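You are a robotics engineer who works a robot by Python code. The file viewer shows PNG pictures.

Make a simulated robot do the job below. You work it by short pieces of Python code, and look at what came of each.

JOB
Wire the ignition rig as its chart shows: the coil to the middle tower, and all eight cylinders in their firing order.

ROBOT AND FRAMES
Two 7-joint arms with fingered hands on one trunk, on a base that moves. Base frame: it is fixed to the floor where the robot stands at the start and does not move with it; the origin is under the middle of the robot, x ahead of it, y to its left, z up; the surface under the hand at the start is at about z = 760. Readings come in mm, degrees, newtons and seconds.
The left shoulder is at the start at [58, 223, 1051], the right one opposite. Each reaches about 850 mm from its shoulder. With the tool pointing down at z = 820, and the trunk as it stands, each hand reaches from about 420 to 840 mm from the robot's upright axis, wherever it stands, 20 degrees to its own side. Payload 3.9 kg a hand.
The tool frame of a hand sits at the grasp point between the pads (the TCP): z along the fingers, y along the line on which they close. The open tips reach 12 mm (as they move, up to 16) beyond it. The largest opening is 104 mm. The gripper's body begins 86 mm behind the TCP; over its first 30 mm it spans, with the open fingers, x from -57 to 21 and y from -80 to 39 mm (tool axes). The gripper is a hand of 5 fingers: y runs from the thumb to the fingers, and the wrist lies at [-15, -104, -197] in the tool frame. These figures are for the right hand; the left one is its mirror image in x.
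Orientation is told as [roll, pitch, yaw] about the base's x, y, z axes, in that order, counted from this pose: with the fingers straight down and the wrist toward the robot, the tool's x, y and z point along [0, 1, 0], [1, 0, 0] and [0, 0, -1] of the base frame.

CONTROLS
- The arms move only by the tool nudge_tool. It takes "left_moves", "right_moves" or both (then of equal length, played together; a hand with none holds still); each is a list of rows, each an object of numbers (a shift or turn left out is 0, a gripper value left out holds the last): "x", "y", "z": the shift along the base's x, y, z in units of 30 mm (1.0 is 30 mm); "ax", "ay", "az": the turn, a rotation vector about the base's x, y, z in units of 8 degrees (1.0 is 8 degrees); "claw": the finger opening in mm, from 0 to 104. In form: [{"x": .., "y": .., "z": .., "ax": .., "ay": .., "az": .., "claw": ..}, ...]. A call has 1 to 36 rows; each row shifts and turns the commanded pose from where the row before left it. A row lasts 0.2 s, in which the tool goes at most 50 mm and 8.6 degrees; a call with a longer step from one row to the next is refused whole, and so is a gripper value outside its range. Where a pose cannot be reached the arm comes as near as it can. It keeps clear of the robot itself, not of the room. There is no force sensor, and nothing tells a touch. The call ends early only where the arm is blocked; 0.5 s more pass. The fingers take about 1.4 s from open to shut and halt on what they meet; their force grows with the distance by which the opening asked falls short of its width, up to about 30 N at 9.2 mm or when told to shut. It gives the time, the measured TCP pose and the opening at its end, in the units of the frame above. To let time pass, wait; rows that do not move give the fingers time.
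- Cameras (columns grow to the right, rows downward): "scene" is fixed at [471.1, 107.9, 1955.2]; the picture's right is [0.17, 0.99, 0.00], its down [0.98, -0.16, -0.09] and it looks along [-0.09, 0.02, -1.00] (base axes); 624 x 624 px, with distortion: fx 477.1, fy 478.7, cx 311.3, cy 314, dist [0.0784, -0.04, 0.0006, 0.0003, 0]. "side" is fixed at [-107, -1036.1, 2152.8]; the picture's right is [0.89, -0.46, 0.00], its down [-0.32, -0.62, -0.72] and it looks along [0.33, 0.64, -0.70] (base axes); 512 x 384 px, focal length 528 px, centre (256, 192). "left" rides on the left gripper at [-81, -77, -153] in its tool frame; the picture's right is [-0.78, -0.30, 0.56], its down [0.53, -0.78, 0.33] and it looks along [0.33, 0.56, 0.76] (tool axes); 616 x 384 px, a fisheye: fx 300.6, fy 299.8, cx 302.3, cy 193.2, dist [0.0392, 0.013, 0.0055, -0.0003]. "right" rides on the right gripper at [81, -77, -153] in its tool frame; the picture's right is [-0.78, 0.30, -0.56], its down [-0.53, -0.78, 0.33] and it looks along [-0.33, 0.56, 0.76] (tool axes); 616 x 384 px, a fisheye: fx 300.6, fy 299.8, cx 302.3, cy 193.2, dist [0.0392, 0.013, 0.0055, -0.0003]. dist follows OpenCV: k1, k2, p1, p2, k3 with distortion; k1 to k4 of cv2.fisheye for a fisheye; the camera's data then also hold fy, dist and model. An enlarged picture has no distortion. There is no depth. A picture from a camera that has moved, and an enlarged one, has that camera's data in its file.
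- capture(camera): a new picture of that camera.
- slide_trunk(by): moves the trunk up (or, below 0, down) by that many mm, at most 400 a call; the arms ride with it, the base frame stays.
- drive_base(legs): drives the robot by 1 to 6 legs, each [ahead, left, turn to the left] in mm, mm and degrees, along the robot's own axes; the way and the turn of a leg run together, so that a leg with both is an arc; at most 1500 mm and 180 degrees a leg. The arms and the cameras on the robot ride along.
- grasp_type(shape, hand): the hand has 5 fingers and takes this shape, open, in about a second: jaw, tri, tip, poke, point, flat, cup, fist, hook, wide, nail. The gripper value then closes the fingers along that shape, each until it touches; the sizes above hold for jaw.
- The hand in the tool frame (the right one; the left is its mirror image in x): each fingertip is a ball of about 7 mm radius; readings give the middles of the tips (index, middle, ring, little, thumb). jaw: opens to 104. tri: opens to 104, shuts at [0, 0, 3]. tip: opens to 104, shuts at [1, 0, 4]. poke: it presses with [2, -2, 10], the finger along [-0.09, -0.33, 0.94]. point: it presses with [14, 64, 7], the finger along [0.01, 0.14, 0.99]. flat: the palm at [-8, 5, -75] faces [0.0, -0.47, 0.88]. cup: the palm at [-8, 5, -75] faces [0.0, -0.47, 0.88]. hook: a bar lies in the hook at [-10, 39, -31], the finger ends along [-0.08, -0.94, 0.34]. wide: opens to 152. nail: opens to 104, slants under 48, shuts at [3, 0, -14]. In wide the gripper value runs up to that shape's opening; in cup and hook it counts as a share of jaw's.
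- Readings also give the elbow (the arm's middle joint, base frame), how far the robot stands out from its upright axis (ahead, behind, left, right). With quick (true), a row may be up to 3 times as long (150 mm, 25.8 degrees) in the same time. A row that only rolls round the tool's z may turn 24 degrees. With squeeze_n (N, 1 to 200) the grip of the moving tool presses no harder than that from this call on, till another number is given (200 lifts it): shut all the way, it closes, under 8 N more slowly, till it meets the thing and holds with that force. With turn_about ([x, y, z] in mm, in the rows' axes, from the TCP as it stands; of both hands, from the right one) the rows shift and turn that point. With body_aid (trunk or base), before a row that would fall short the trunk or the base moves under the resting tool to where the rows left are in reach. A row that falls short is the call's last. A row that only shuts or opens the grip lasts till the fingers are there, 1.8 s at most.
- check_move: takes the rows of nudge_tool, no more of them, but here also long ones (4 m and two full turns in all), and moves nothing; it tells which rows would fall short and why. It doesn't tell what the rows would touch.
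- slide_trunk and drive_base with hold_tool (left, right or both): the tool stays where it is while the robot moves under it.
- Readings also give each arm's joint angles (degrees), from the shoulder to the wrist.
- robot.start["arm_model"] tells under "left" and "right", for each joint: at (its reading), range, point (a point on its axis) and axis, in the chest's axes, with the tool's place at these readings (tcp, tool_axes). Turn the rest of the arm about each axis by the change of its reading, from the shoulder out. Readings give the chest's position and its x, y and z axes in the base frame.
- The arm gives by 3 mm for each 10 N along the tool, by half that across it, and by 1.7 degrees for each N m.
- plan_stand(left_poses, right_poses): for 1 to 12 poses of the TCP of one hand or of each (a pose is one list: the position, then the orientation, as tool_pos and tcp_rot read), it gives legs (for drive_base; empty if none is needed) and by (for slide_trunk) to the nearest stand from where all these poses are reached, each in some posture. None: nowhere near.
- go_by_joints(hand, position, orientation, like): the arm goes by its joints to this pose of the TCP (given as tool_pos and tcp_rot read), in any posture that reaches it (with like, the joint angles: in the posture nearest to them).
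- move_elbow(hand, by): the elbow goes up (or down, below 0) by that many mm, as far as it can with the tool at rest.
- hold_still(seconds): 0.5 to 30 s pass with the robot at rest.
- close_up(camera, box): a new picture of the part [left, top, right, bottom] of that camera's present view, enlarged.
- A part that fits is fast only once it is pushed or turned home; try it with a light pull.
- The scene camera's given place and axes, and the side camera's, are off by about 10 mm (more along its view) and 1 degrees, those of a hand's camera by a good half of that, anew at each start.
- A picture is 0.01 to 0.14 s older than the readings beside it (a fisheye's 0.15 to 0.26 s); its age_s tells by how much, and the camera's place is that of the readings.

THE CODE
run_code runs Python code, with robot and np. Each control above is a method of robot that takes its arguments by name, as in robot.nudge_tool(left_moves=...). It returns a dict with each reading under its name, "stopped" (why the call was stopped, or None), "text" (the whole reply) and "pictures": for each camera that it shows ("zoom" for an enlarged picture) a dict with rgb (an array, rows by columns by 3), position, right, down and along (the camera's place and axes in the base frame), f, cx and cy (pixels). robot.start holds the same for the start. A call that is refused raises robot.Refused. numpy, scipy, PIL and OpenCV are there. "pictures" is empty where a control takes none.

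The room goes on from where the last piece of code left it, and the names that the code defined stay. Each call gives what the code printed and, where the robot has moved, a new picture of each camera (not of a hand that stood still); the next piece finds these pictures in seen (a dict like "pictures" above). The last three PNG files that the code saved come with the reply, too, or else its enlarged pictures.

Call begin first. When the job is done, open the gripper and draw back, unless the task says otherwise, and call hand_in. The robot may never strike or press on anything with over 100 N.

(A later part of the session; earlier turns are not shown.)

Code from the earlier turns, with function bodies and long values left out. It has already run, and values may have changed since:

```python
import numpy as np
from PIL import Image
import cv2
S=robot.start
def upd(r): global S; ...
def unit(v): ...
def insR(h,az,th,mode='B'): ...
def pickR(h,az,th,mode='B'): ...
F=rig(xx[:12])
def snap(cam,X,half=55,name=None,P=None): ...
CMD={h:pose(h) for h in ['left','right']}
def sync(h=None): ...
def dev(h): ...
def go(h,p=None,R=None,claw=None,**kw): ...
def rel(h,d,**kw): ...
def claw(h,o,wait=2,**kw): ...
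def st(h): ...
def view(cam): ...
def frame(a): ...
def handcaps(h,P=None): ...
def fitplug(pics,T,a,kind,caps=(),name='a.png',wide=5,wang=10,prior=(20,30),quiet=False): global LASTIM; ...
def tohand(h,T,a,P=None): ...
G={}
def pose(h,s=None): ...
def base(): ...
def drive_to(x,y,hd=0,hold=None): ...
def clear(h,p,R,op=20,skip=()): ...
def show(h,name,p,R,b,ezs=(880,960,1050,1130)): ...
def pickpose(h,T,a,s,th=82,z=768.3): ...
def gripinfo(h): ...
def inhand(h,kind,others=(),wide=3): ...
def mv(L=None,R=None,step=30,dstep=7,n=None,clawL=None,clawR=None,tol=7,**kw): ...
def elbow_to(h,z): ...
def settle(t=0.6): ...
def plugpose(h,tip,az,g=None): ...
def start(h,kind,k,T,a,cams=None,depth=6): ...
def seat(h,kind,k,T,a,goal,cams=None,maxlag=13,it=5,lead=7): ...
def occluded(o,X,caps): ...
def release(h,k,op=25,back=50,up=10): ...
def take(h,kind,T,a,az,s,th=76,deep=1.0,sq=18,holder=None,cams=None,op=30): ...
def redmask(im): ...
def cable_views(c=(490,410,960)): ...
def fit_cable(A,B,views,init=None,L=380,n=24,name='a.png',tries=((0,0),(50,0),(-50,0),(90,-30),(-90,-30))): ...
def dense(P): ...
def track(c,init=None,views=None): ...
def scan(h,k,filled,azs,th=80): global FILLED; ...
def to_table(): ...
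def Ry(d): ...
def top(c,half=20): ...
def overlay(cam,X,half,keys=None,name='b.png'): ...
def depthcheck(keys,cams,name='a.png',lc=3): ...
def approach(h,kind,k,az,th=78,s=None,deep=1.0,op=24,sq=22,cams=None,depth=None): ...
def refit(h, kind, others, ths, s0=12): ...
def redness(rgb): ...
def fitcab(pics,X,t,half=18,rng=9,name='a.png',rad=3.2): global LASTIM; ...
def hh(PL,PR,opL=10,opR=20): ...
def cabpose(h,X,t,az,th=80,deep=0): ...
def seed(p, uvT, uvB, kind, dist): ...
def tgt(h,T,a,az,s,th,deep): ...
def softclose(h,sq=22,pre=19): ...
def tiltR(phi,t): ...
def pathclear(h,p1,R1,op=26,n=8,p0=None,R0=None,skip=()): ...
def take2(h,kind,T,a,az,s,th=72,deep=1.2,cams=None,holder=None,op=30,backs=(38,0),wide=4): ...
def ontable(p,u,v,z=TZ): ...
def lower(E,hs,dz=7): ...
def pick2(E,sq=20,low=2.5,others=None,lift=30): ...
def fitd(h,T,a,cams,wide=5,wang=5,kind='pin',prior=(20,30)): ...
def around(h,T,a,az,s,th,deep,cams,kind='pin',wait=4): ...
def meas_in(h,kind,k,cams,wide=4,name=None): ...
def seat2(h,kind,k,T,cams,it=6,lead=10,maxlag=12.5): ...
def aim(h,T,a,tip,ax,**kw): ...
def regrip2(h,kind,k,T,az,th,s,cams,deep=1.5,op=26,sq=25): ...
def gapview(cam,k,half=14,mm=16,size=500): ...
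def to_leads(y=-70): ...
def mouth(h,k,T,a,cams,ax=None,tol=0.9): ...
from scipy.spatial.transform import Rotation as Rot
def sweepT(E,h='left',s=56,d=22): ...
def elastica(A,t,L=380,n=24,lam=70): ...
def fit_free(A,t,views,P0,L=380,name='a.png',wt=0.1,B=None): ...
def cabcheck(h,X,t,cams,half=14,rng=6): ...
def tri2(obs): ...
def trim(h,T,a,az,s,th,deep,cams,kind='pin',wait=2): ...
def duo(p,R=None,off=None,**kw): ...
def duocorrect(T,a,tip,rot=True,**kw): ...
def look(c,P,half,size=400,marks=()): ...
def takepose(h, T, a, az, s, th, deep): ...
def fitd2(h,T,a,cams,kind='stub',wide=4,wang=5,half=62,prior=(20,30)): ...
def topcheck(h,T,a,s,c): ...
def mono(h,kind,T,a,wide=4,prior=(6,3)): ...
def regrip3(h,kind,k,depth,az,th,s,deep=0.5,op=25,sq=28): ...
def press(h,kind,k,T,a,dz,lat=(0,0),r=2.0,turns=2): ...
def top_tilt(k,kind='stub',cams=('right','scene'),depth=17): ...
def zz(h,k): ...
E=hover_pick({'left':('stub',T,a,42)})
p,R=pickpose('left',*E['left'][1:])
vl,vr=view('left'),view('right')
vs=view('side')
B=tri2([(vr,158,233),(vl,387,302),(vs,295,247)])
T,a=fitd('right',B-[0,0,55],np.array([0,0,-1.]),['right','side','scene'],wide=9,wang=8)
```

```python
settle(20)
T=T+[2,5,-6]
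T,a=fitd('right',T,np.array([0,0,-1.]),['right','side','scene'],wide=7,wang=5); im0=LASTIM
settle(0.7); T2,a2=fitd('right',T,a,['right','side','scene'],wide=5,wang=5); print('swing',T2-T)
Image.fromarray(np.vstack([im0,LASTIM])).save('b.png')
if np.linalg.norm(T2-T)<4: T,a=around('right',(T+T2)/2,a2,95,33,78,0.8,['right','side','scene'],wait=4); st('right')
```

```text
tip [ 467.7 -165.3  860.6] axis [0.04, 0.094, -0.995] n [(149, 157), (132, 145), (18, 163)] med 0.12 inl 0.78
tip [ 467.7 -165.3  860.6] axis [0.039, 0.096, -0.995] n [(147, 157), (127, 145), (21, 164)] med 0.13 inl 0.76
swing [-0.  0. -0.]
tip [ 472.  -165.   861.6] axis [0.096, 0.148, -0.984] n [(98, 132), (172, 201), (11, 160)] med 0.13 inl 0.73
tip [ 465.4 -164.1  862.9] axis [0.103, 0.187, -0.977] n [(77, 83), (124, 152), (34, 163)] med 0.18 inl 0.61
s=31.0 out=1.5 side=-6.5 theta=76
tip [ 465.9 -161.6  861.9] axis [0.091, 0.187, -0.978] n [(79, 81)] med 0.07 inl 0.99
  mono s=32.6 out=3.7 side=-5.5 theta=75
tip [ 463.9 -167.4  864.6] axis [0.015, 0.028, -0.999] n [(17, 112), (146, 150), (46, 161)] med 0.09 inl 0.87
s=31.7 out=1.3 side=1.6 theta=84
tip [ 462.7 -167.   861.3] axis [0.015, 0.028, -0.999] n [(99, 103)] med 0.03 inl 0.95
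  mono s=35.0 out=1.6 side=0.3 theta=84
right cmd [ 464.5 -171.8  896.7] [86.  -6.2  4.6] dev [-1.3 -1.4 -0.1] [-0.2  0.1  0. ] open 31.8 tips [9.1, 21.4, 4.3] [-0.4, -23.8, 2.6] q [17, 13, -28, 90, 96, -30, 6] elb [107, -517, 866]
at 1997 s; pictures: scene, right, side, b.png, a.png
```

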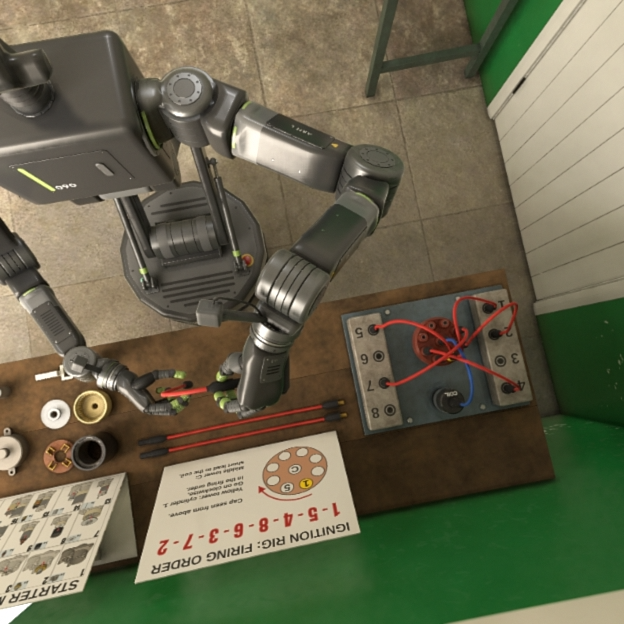

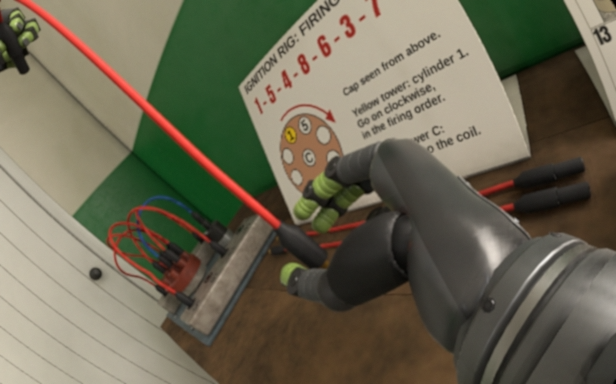

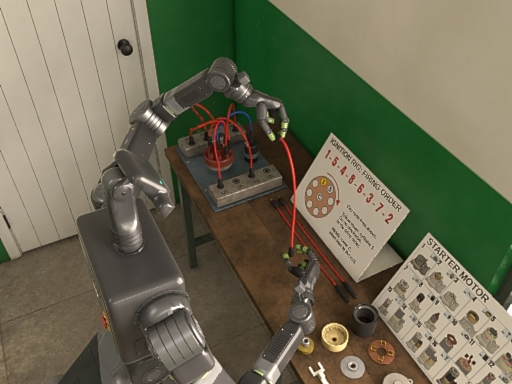

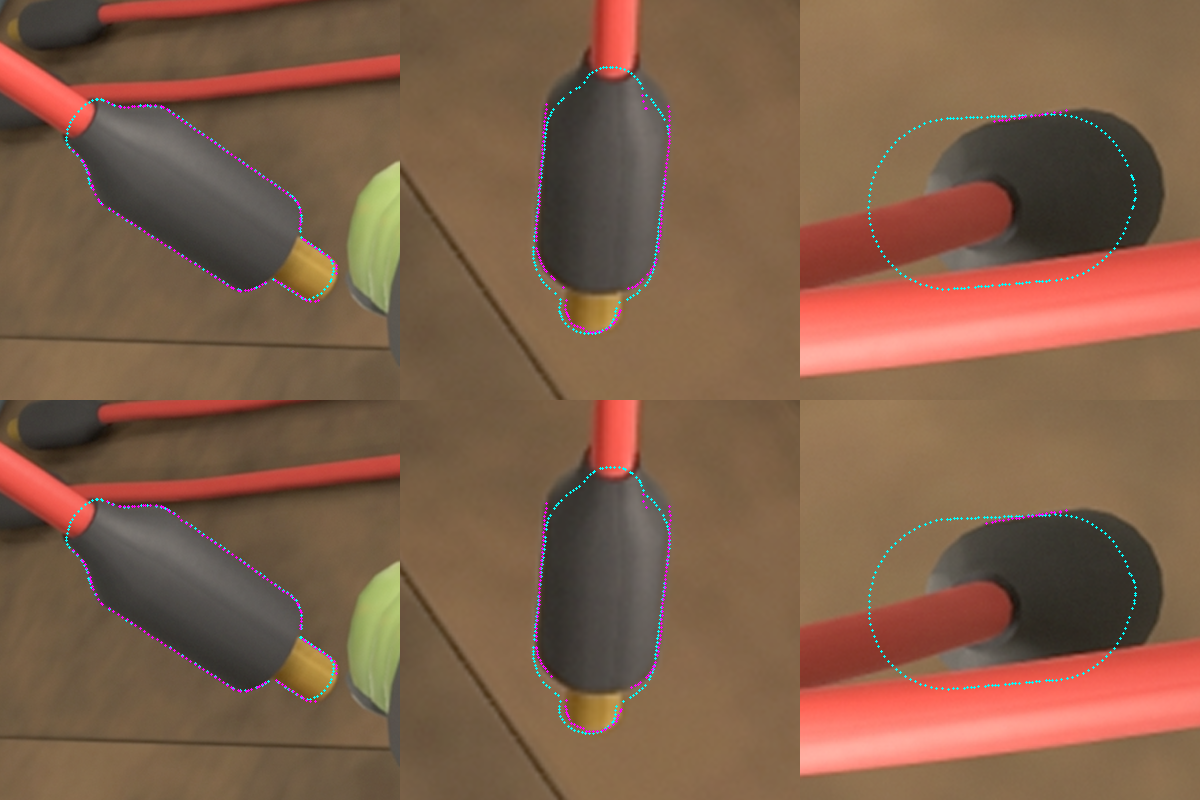

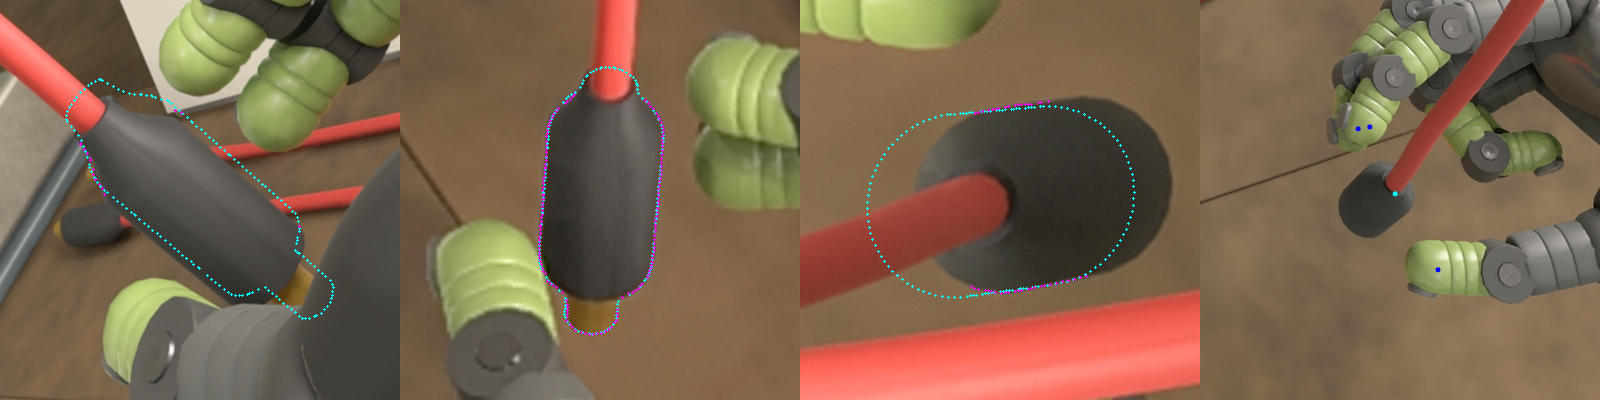

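```python
T=np.array([463.5,-164,861.]); a=unit([0.01,0.02,-1.])
T,a=fitd('right',T,a,['right','left'],wide=5,wang=2,prior=(20,2)); G['right']=tohand('right',T,a); print(gripinfo('right'))
p,R=tgt('right',T,unit([0.01,0.02,-1]),95,33,78,0.8); go('right',p-0.7*dev('right')[0],R,step=4,dstep=2); settle(2)
T,a=fitd('right',T,a,['right','left'],wide=3,wang=2,prior=(20,2)); G['right']=tohand('right',T,a); print(gripinfo('right')); im=LASTIM
T1,a1=mono('right','pin',T,a,wide=2,prior=(10,1)); print('mono',gripinfo('right'))
Image.fromarray(np.hstack([im,topcheck('right',T,a,33,'left')])).save('a.png')
```

```text
tip [ 464.5 -163.6  859.8] axis [0.003, 0.008, -1.0] n [(97, 103), (164, 185)] med 0.08 inl 0.86
s=36.4 out=5.6 side=2.9 theta=85
tip [ 463.2 -163.9  857.7] axis [0.003, 0.008, -1.0] n [(1, 104), (26, 183)] med 0.1 inl 0.74
s=33.1 out=-0.5 side=-1.3 theta=79
mono s=29.9 out=-5.6 side=4.4 theta=75
at 2002 s; pictures: scene, right, side, a.png
```

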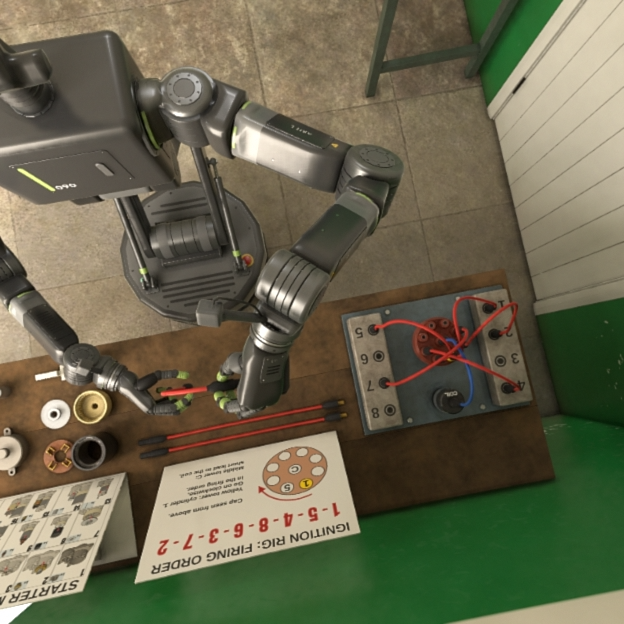

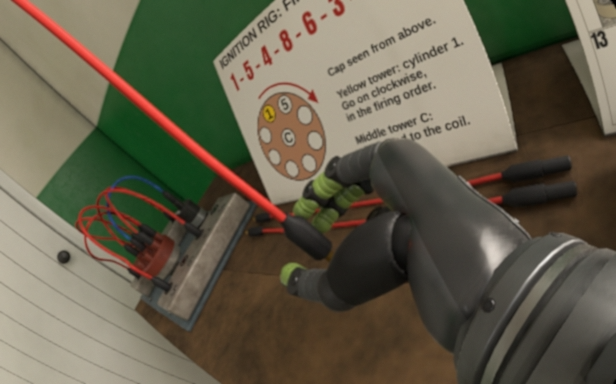

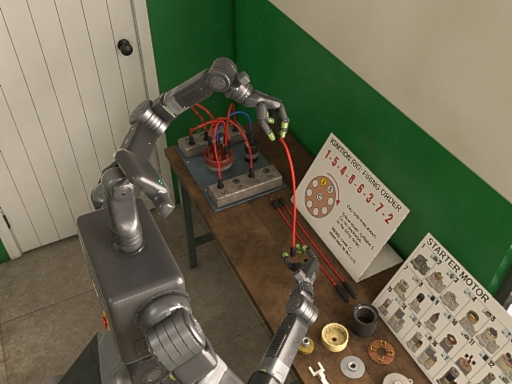

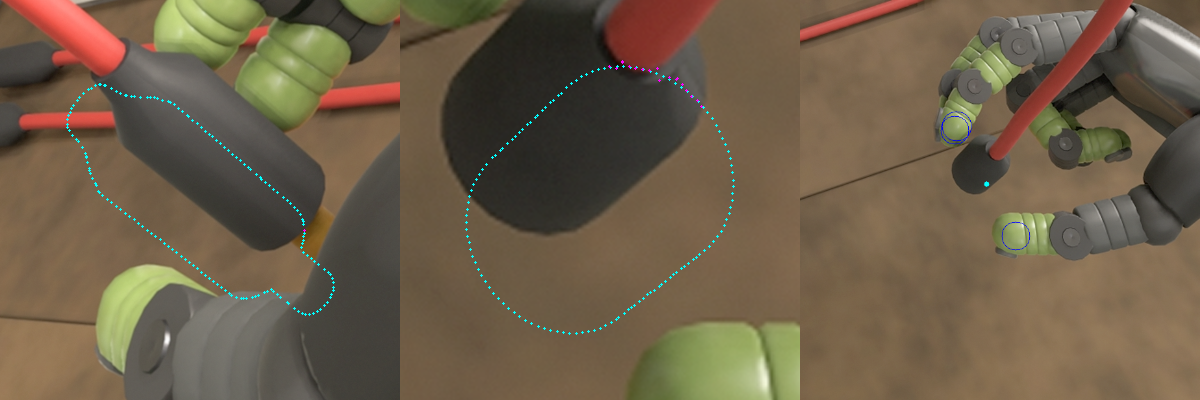

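```python
upd(robot.nudge_tool(right_moves=[{'claw':24.},{'x':0.},{'x':0.},{'claw':20.},{'x':0.},{'x':0.}],squeeze_n=5)); settle(5)
T=np.array([464.5,-163.6,859.8]); a=unit([0.0,0.01,-1.])
for i in range(2):
    T,a=fitd('right',T,a,['right','left'],wide=5,wang=2,prior=(20,2)); G['right']=tohand('right',T,a); print(gripinfo('right')); im=LASTIM; settle(0.6)
T1,a1=mono('right','pin',T,a,wide=2,prior=(10,1)); print('mono',gripinfo('right'),S['right_opening'])
Image.fromarray(np.hstack([im,topcheck('right',T,a,33,'left')])).save('a.png')
```

```text
tip [ 467.  -153.   850.2] axis [0.0, 0.055, -0.998] n [(74, 80), (31, 181)] med 0.07 inl 0.9
s=41.2 out=8.2 side=3.3 theta=76
tip [ 467.7 -157.7  849.4] axis [-0.002, 0.012, -1.0] n [(71, 81), (153, 173)] med 0.08 inl 0.85
s=41.4 out=5.3 side=3.8 theta=78
mono s=40.8 out=2.5 side=1.8 theta=76 20.3
at 2011 s; pictures: scene, right, side, a.png
```

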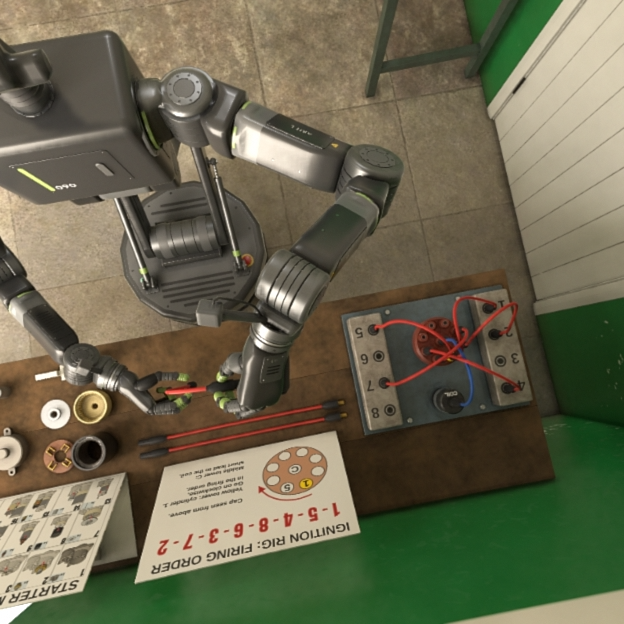

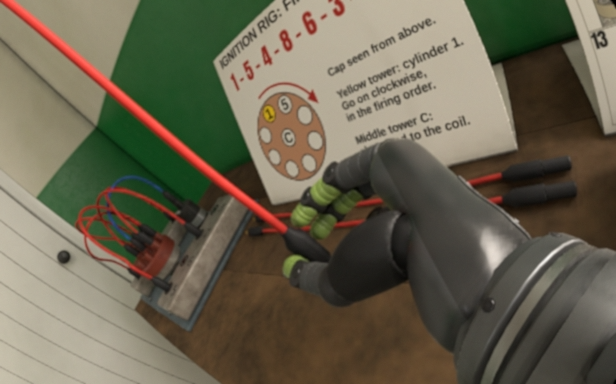

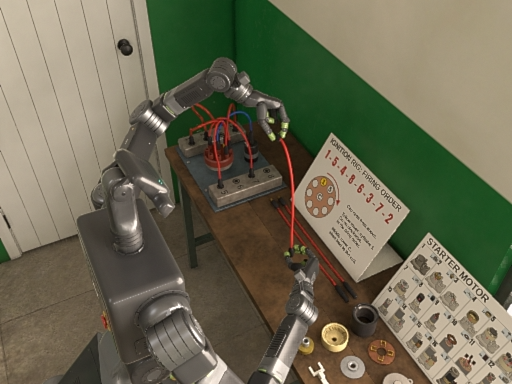

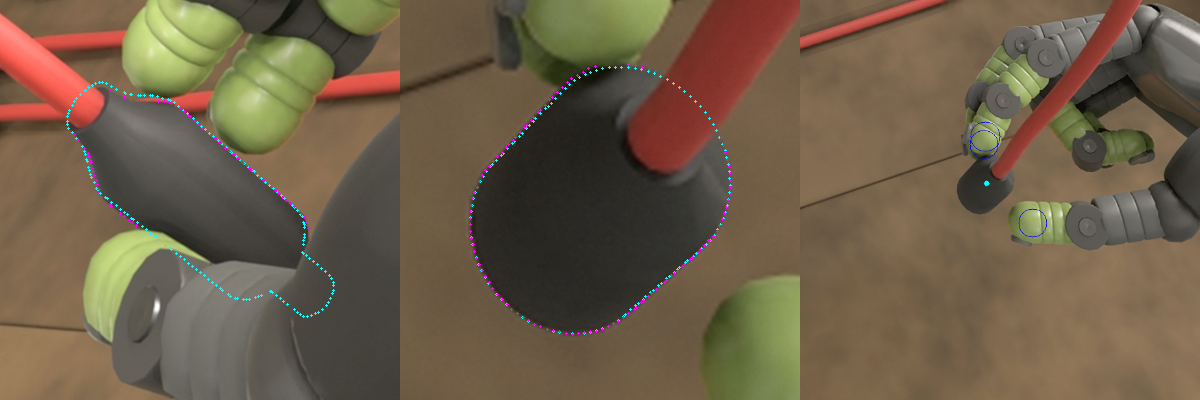

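```python
inhand('left','stub',wide=6); inhand('left','stub'); st('left'); Image.fromarray(LASTIM).save('a.png')
```

```text
in hand left [43.4  4.4  0.1] [0.985, 0.138, -0.099] s=43.9 out=0.8 side=-0.6 theta=96
  in hand left [43.5  4.4 -0.1] [0.985, 0.135, -0.108] s=43.9 out=1.0 side=-0.5 theta=96
left cmd [ 480.  -30. 1240.] [-36.   0.   0.] dev [-1.4  7.1  1.1] [ 0.1  0.1 -0.1] open 9.6 tips [-9.2, 12.4, 3.8] [-0.3, -13.7, 3.5] q [97, 56, -54, 98, 94, -80, 57] elb [196, 259, 1200]
at 2011 s; pictures: a.png
```

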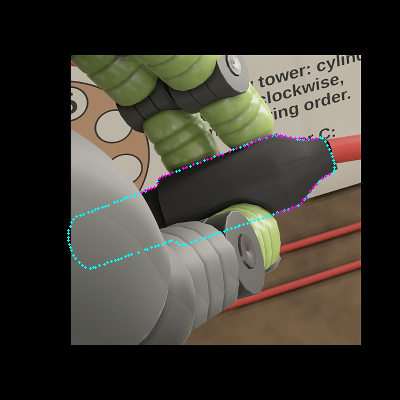

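```python
R=CMD['right'][1]; rel('right',np.array([0,0,-8.])+unit([R[0,2],R[1,2],0])*4.5+R[:,1]*2.5,n=4); settle(1.5)
T,a=fitd('right',T,a,['right','left'],wide=4,wang=2,prior=(20,2)); G['right']=tohand('right',T,a); print(gripinfo('right')); im=LASTIM; g=G['right']
T1,a1=mono('right','pin',T,a,wide=2,prior=(10,1)); print('mono',gripinfo('right')); im2=topcheck('right',T,a,33,'left')
e=tgt('right',(T+T1)/2,a,95,33,78,0.8)[0]-pose('right')[0]; print('need',e)
if np.linalg.norm(e)<6:
    if np.linalg.norm(e)>1.5: rel('right',e*0.9,n=2); settle(0.5)
    G['right']=tohand('right',(T+T1)/2,a)
    claw('right',0,squeeze_n=5,wait=2); claw('right',0,squeeze_n=12,wait=1); claw('right',0,squeeze_n=22,wait=1); settle(0.5)
    inhand('right','pin',wide=4); inhand('right','pin')
Image.fromarray(np.hstack([im,im2,LASTIM])).save('a.png')
```

```text
tip [ 468.4 -152.3  848.4] axis [-0.012, 0.021, -1.0] n [(42, 94), (145, 165)] med 0.05 inl 0.96
s=35.4 out=4.7 side=3.2 theta=78
mono s=35.2 out=1.3 side=0.9 theta=74
need [ 2.5  5.1 -2.3]
at 2014 s; pictures: scene, right, side, a.png
```

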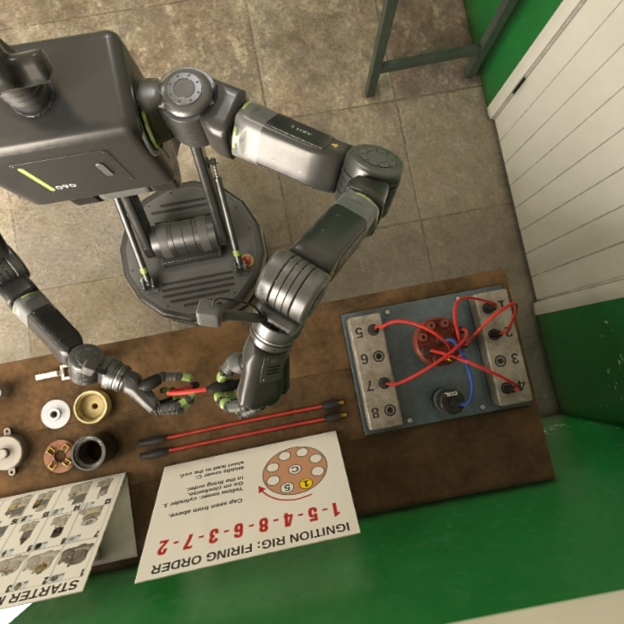

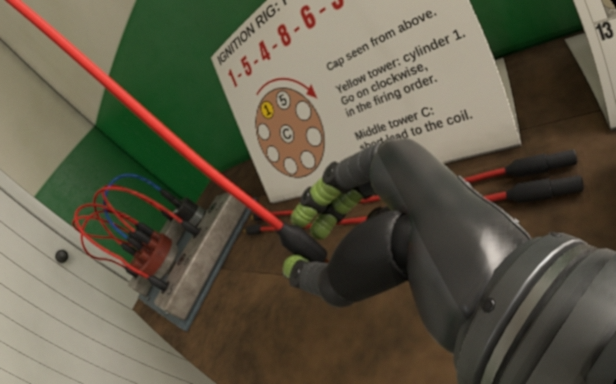

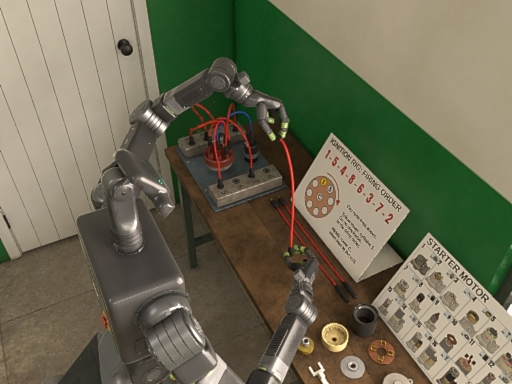

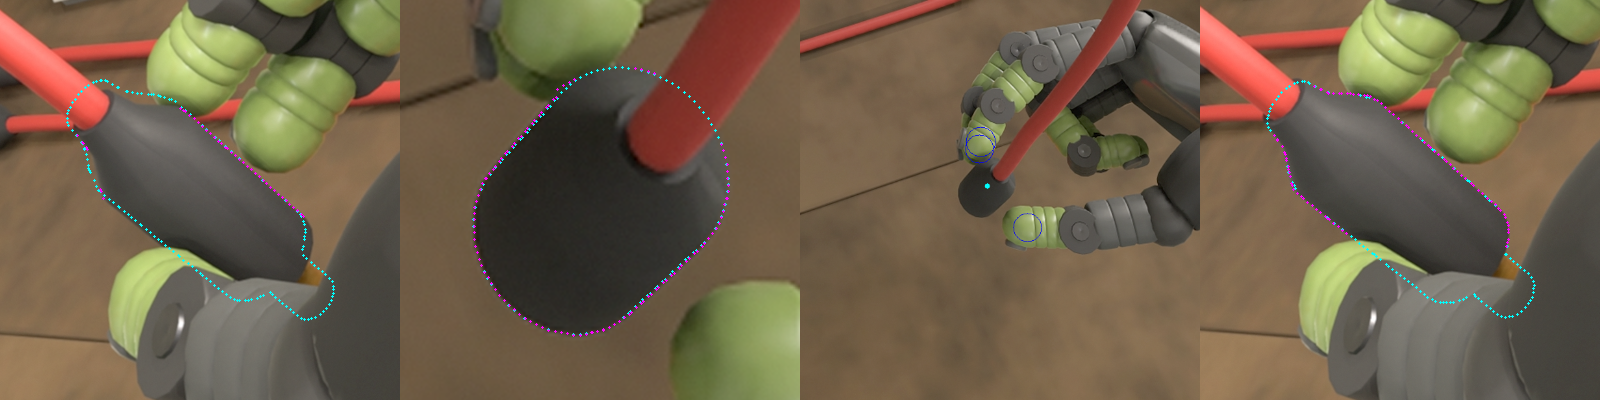

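```python
def topoff(h,T,a,s,c):
    # offset of the boot from the pads' middle, seen in one other camera (both seen in the same picture)
    T,a=fitplug([snap(c,T-a*27,30)],T,a,'pin',caps=handcaps(h),name=None,wide=5,wang=1,prior=(20,0.5),quiet=True); return T,a
for i in range(3):
    e=np.array([2.5,5.8,-2.3]) if i==0 else e
    rel('right',e*0.95,n=3); settle(1.0)
    T,a=fitd('right',T,a,['right','left'],wide=4,wang=2,prior=(20,2)); G['right']=tohand('right',T,a); print(gripinfo('right'),dev('left')[0]); im=LASTIM
    e=tgt('right',T,a,95,33,78,0.3)[0]-pose('right')[0]; print('need',e)
    if np.linalg.norm(e)<2.2: break
im2=topcheck('right',T,a,33,'left')
if np.linalg.norm(e)<2.2:
    claw('right',0,squeeze_n=5,wait=2); claw('right',0,squeeze_n=12,wait=1); claw('right',0,squeeze_n=22,wait=1); settle(0.5)
    inhand('right','pin',wide=4); inhand('right','pin')
Image.fromarray(np.hstack([im,im2,LASTIM[:,:400]])).save('a.png')
```

```text
tip [ 472.5 -152.7  839.4] axis [-0.006, 0.006, -1.0] n [(45, 96), (137, 159)] med 0.05 inl 0.95
s=42.1 out=-0.3 side=4.0 theta=79 [-1.4  7.1  1.1]
need [ 4.   0.3 -9.2]
tip [ 469.6 -149.1  835. ] axis [-0.013, 0.006, -1.0] n [(38, 72), (10, 161)] med 0.02 inl 0.94
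s=37.1 out=2.6 side=-2.9 theta=79 [-1.4  7.   1.1]
need [-3.1  2.7 -4.1]
tip [ 464.9 -149.1  832.9] axis [-0.01, 0.005, -1.0] n [(10, 72), (0, 151)] med 0.07 inl 1.0
s=34.8 out=0.4 side=-5.5 theta=79 [-1.4  6.9  1.1]
need [-5.6  0.3 -1.8]
at 2023 s; pictures: scene, right, side, a.png
```

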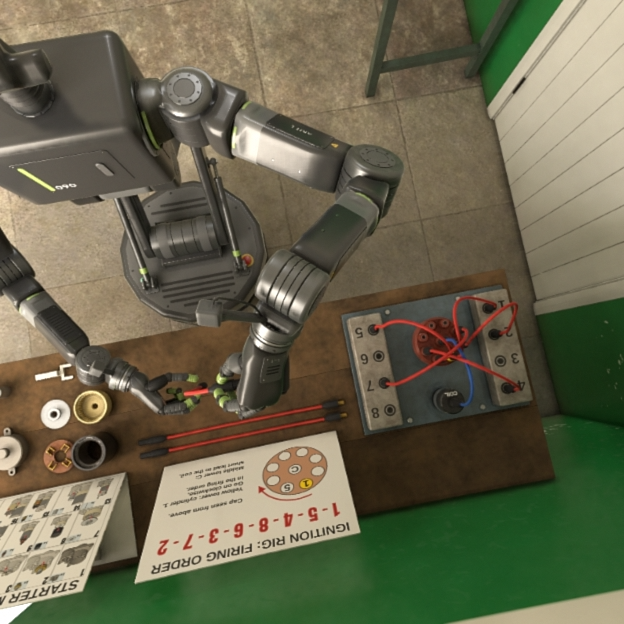

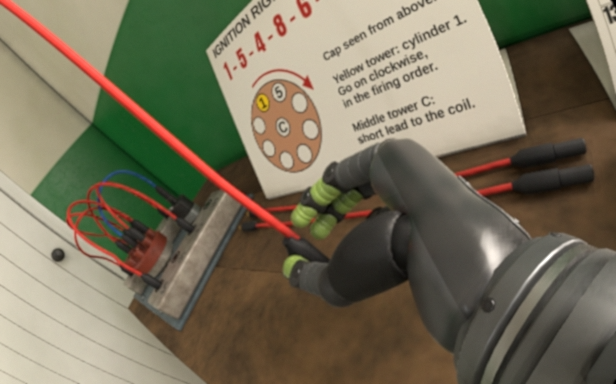

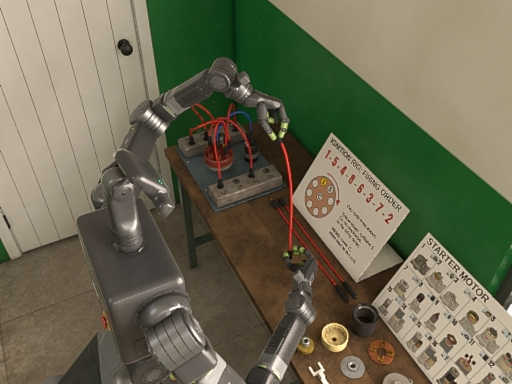

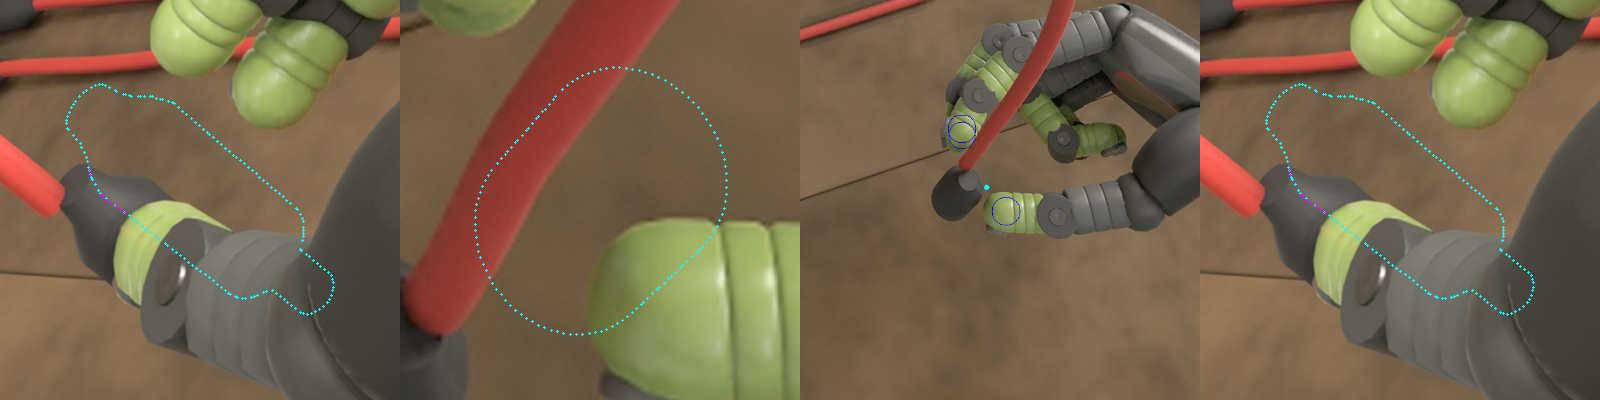

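```python
z=snap('left',pose('left')[0],70); Image.fromarray(np.asarray(z['rgb'])).save('b.png')
inhand('left','stub',wide=8); inhand('left','stub',wide=5); st('left'); print(S['left_fingertips']); Image.fromarray(LASTIM).save('a.png')
```

```text
in hand left [ 35.6   0.5 -11.8] [0.994, 0.004, -0.106] s=37.1 out=-11.6 side=1.4 theta=96
  in hand left [ 34.8  -0.6 -14.4] [0.994, -0.002, -0.114] s=36.7 out=-13.9 side=0.4 theta=97
left cmd [ 480.  -30. 1240.] [-36.   0.   0.] dev [-1.4  6.9  1.1] [ 0.1  0.1 -0.1] open 10.5 tips [-7.9, 9.1, 3.2] [0.9, -12.9, 1.8] q [97, 56, -54, 98, 94, -80, 57] elb [197, 255, 1201]
[[-7.9, 9.1, 3.2], [8.5, 12.5, 4.0], [25.1, -4.3, -66.0], [37.4, -5.1, -71.2], [0.9, -12.9, 1.8]]
at 2026 s; pictures: b.png, a.png
```

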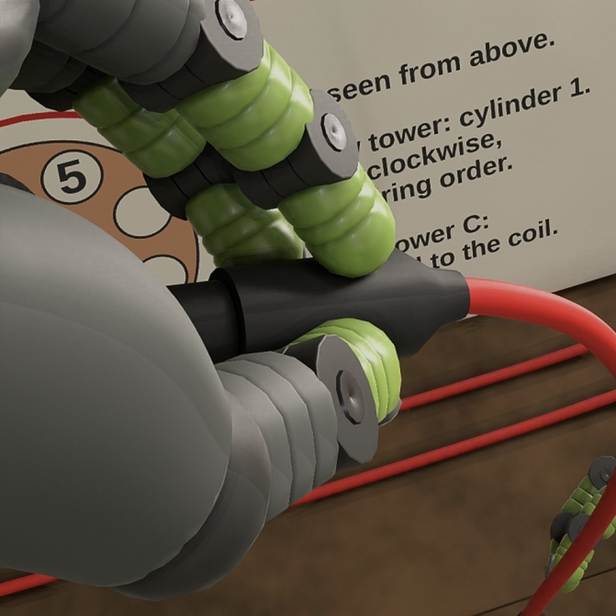

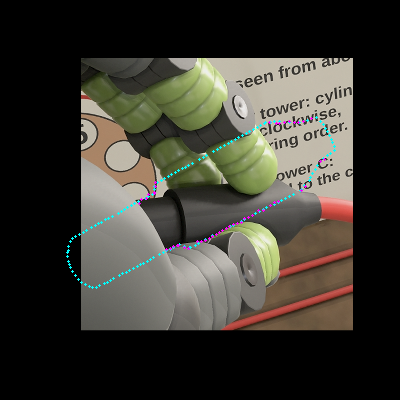

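```python
mv(L=([478,-45,1215],insR('left',-90,-2)),R=(CMD['right'][0]+[0,-130,40],None),n=9,tol=14)
st('left'); z=snap('left',pose('left')[0],70); Image.fromarray(np.asarray(z['rgb'])).save('b.png')
```

```text
Traceback (most recent call last):
  File "code269", line 1, in <module>
    mv(L=([478,-45,1215],insR('left',-90,-2)),R=(CMD['right'][0]+[0,-130,40],None),n=9,tol=14)
    ~~^^^^^^^^^^^^^^^^^^^^^^^^^^^^^^^^^^^^^^^^^^^^^^^^^^^^^^^^^^^^^^^^^^^^^^^^^^^^^^^^^^^^^^^^
  File "code62", line 13, in mv
    r=run_rows(L=rw.get('left'),Rr=rw.get('right'),**kw); bad=[]
  File "code7", line 11, in run_rows
    r=upd(robot.nudge_tool(**a,**kw))
          ~~~~~~~~~~~~~~~~^^^^^^^^^^
Refused: row 1 steps farther than a row can; nothing moved
at 2029 s; pictures: scene, side
```

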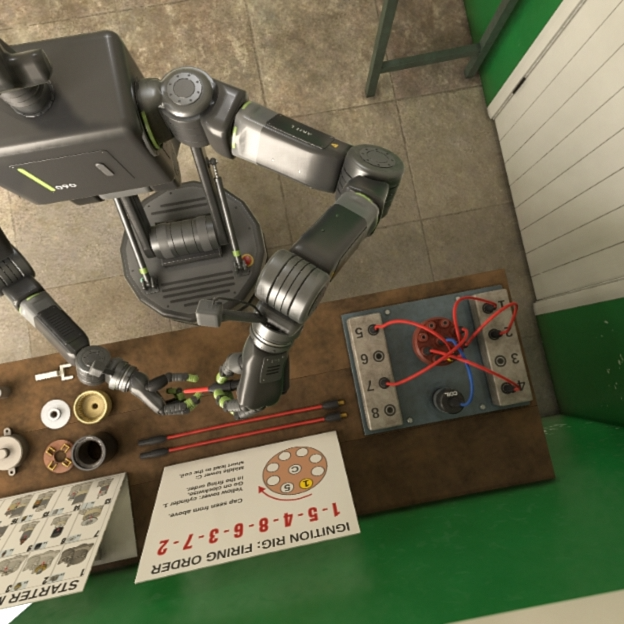

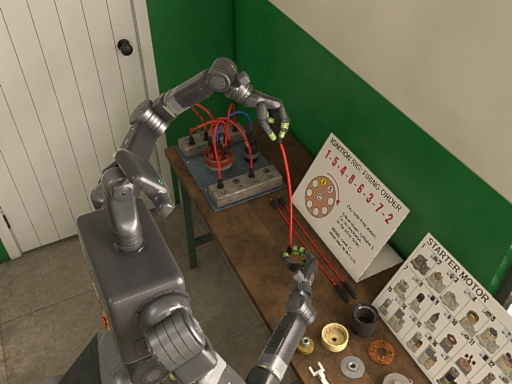

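```python
RL=Rot.from_euler('x',38,degrees=True).as_matrix()@CMD['left'][1]
mv(L=([478,-45,1215],RL),R=(CMD['right'][0]+[0,-130,40],None),n=9,tol=14)
st('left'); z=snap('left',pose('left')[0],70); Image.fromarray(np.asarray(z['rgb'])).save('b.png')
```

```text
left cmd [ 478.  -45. 1215.] [2. 0. 0.] dev [-1.5  3.2 -0.6] [ 0.1 -0.3  0.1] open 9.0 tips [-7.2, 2.7, 0.9] [0.7, -10.7, 1.8] q [109, 41, -68, 100, 75, -102, 53] elb [250, 196, 1256]
at 2034 s; pictures: scene, right, left, side, b.png
```

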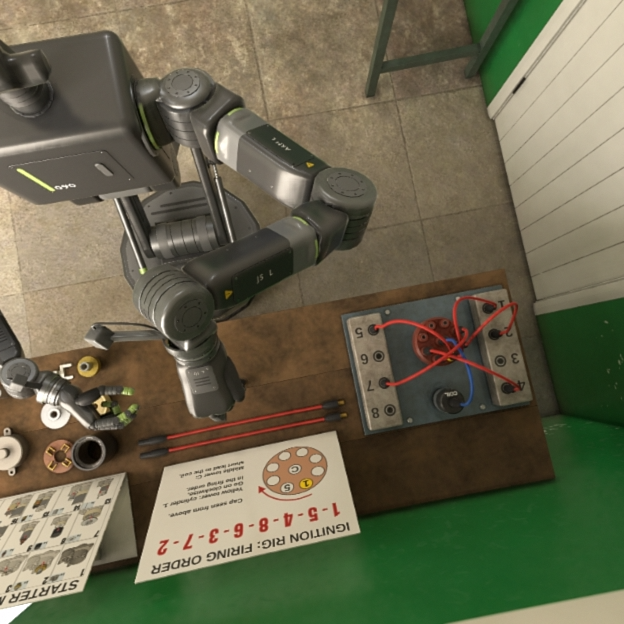

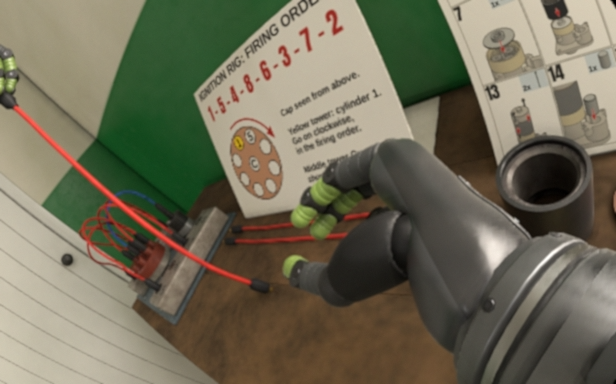

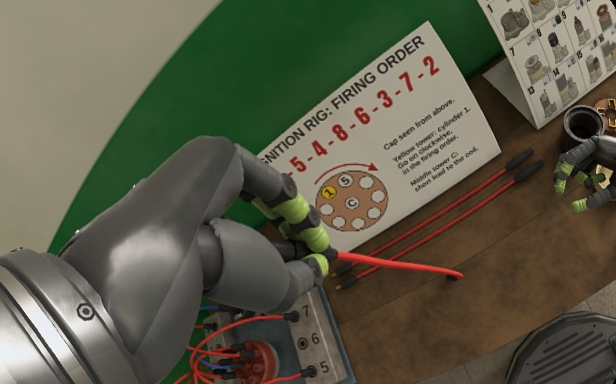

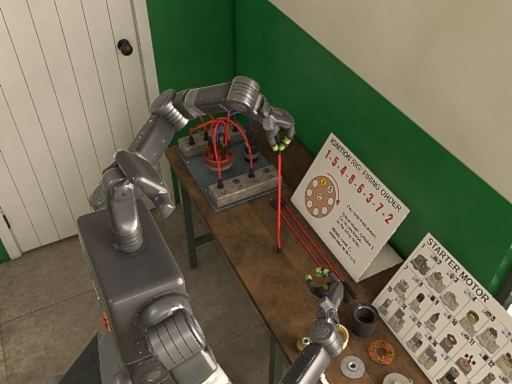

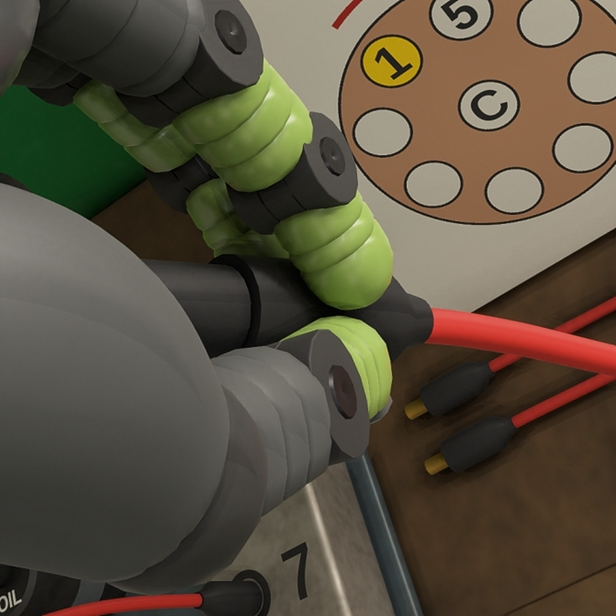

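```python
mv(L=([468,-110,1236],None),R=([400,-420,1010],insR('right',90,60)),n=9,tol=14)
go('left',[462,-232,1236],step=12,tol=14); print(S['left_opening'])
RL2=insR('left',-90,22)
path=[([460,-205,1200],None),([458,-130,1140],None),([455,-50,1060],None)]
for p,R in path: go('left',p,R,step=18,tol=14); print(S['left_opening'])
z=snap('side',[450,-150,850],130); Image.fromarray(np.asarray(z['rgb'])).save('b.png')
```

```text
9.6
8.5
9.5
9.0
at 2046 s; pictures: scene, right, left, side, b.png
```

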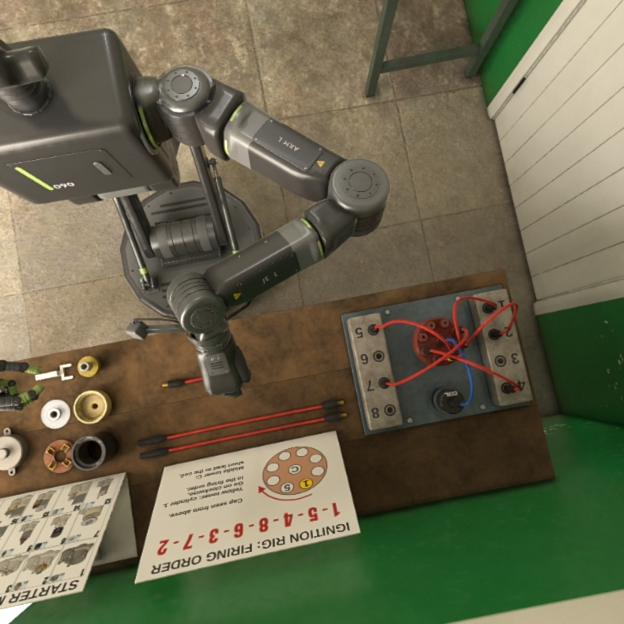

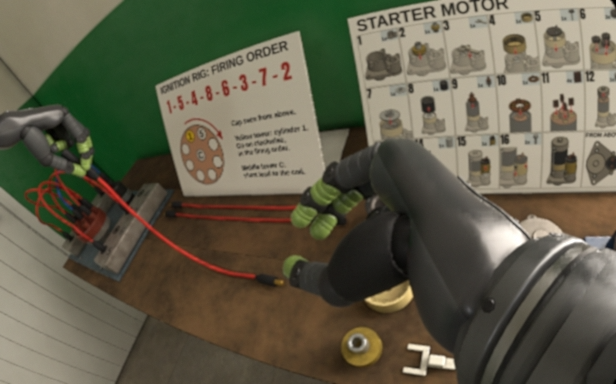

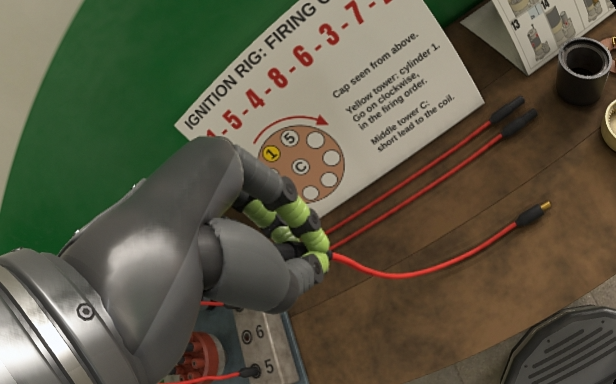

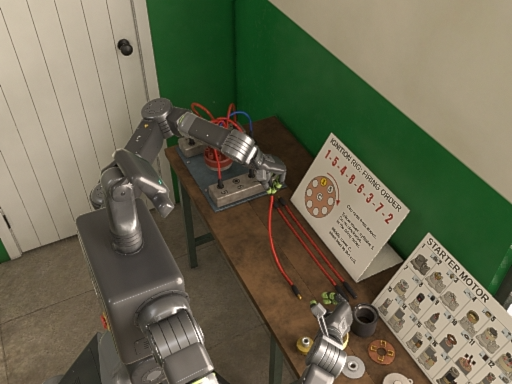

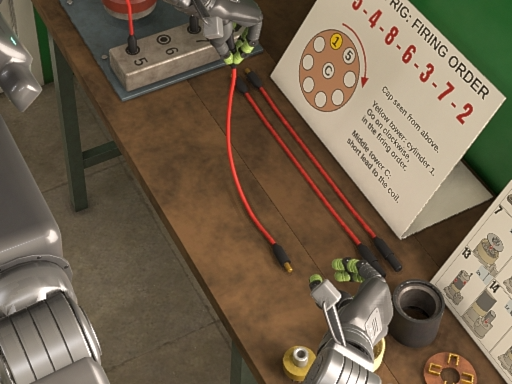

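```python
RL2=insR('left',-90,24)
print(clear('left',[455,112,795],RL2,30))
for p,R in [([455,25,965],insR('left',-90,8)),([455,80,875],insR('left',-90,18)),([455,112,800],RL2)]: go('left',p,R,step=15,tol=14); print(S['left_opening'])
settle(0.5); st('left')
z=snap('right',pose('left')[0],40); z2=snap('scene',[450,-100,770],130)
Image.fromarray(np.hstack([cv2.resize(np.asarray(z['rgb']),(600,600)),cv2.resize(np.asarray(z2['rgb']),(600,600))])).save('b.png')
```

```text
[('table', 19.9), ('headR', 45.7), ('cab5', 55.3), ('w5', 57.2)]
7.9
7.6
8.0
left cmd [455. 112. 800.] [-24.   0.   0.] dev [-2.1  1.6 -1. ] [0.2 0.1 0.1] open 8.0 tips [-6.3, -3.5, -0.8] [3.4, -9.8, 1.9] q [68, 73, -97, 96, 85, -18, 28] elb [104, 299, 1124]
at 2053 s; pictures: scene, left, side, b.png
```

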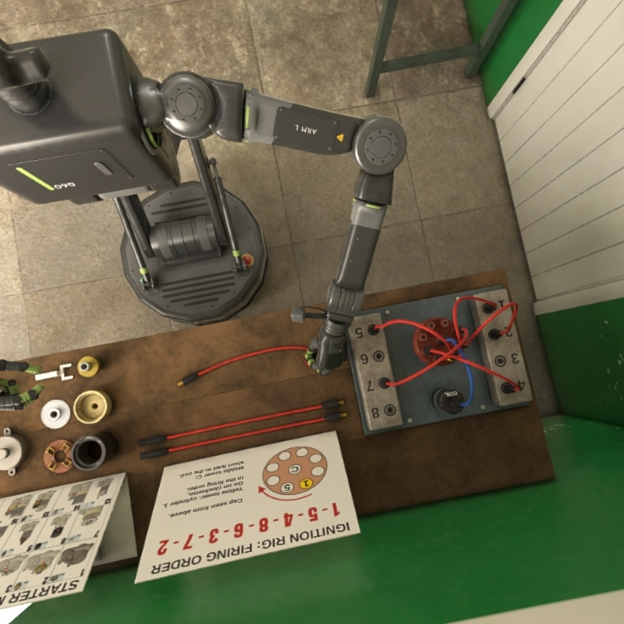

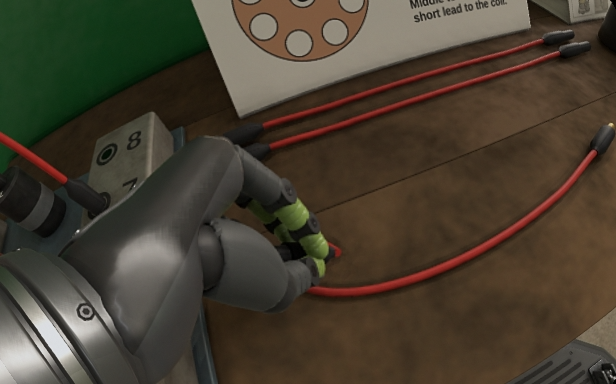

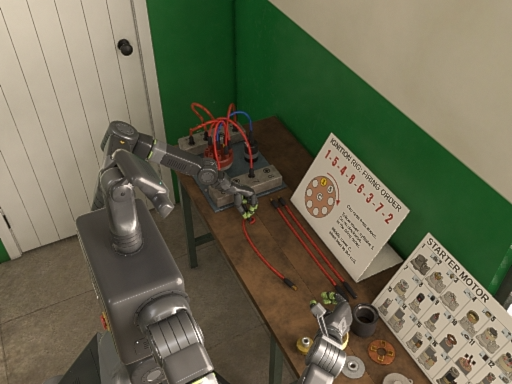

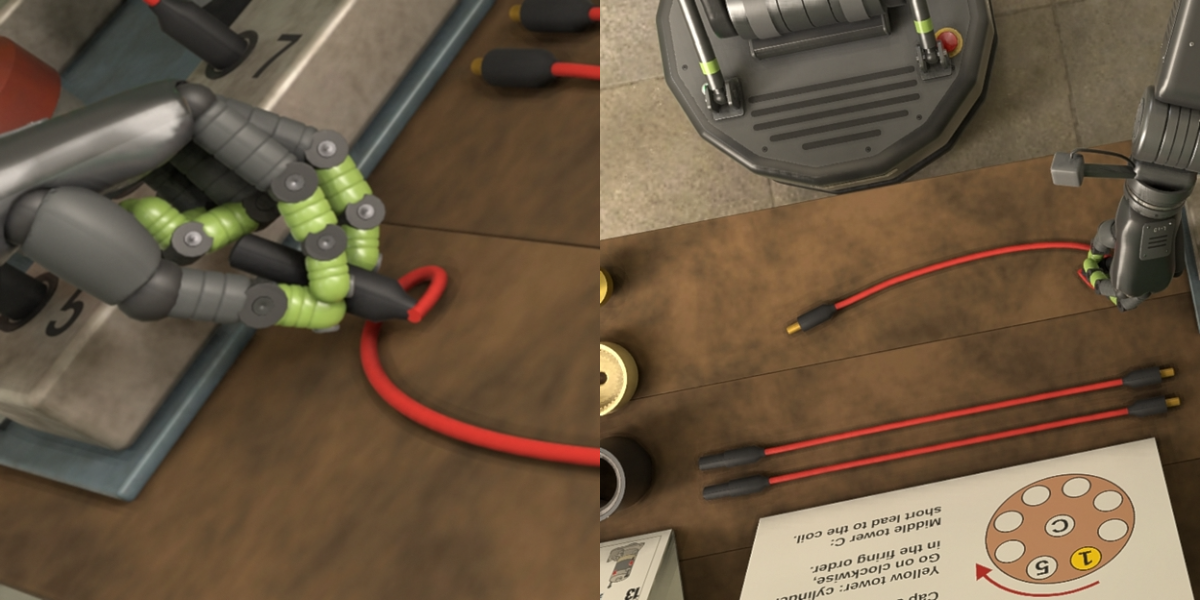

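```python
R3=insR('left',-90,55)
print(pathclear('left',[455,85,850],R3,12), clear('left',[455,75,800],R3,30))
go('left',[455,105,850],insR('left',-90,35),step=10,dstep=4,tol=14)
go('left',[455,85,850],R3,step=8,dstep=4,tol=14); settle(0.5); st('left')
z=snap('right',pose('left')[0],50); z2=snap('scene',[450,-100,770],130)
Image.fromarray(np.hstack([cv2.resize(np.asarray(z['rgb']),(600,600)),cv2.resize(np.asarray(z2['rgb']),(600,600))])).save('b.png')
```

```text
('cab5', 23.4) [('headR', 15.3), ('table', 22.7), ('w5', 23.2), ('cab5', 25.7)]
left cmd [455.  85. 850.] [-55.   0.   0.] dev [-2.   1.7 -0.2] [-0.   0.2  0.2] open 7.1 tips [-6.3, -3.5, -0.8] [4.6, -10.8, 2.8] q [43, 73, -68, 86, 158, -30, -30] elb [84, 296, 1093]
at 2057 s; pictures: scene, left, side, b.png
```

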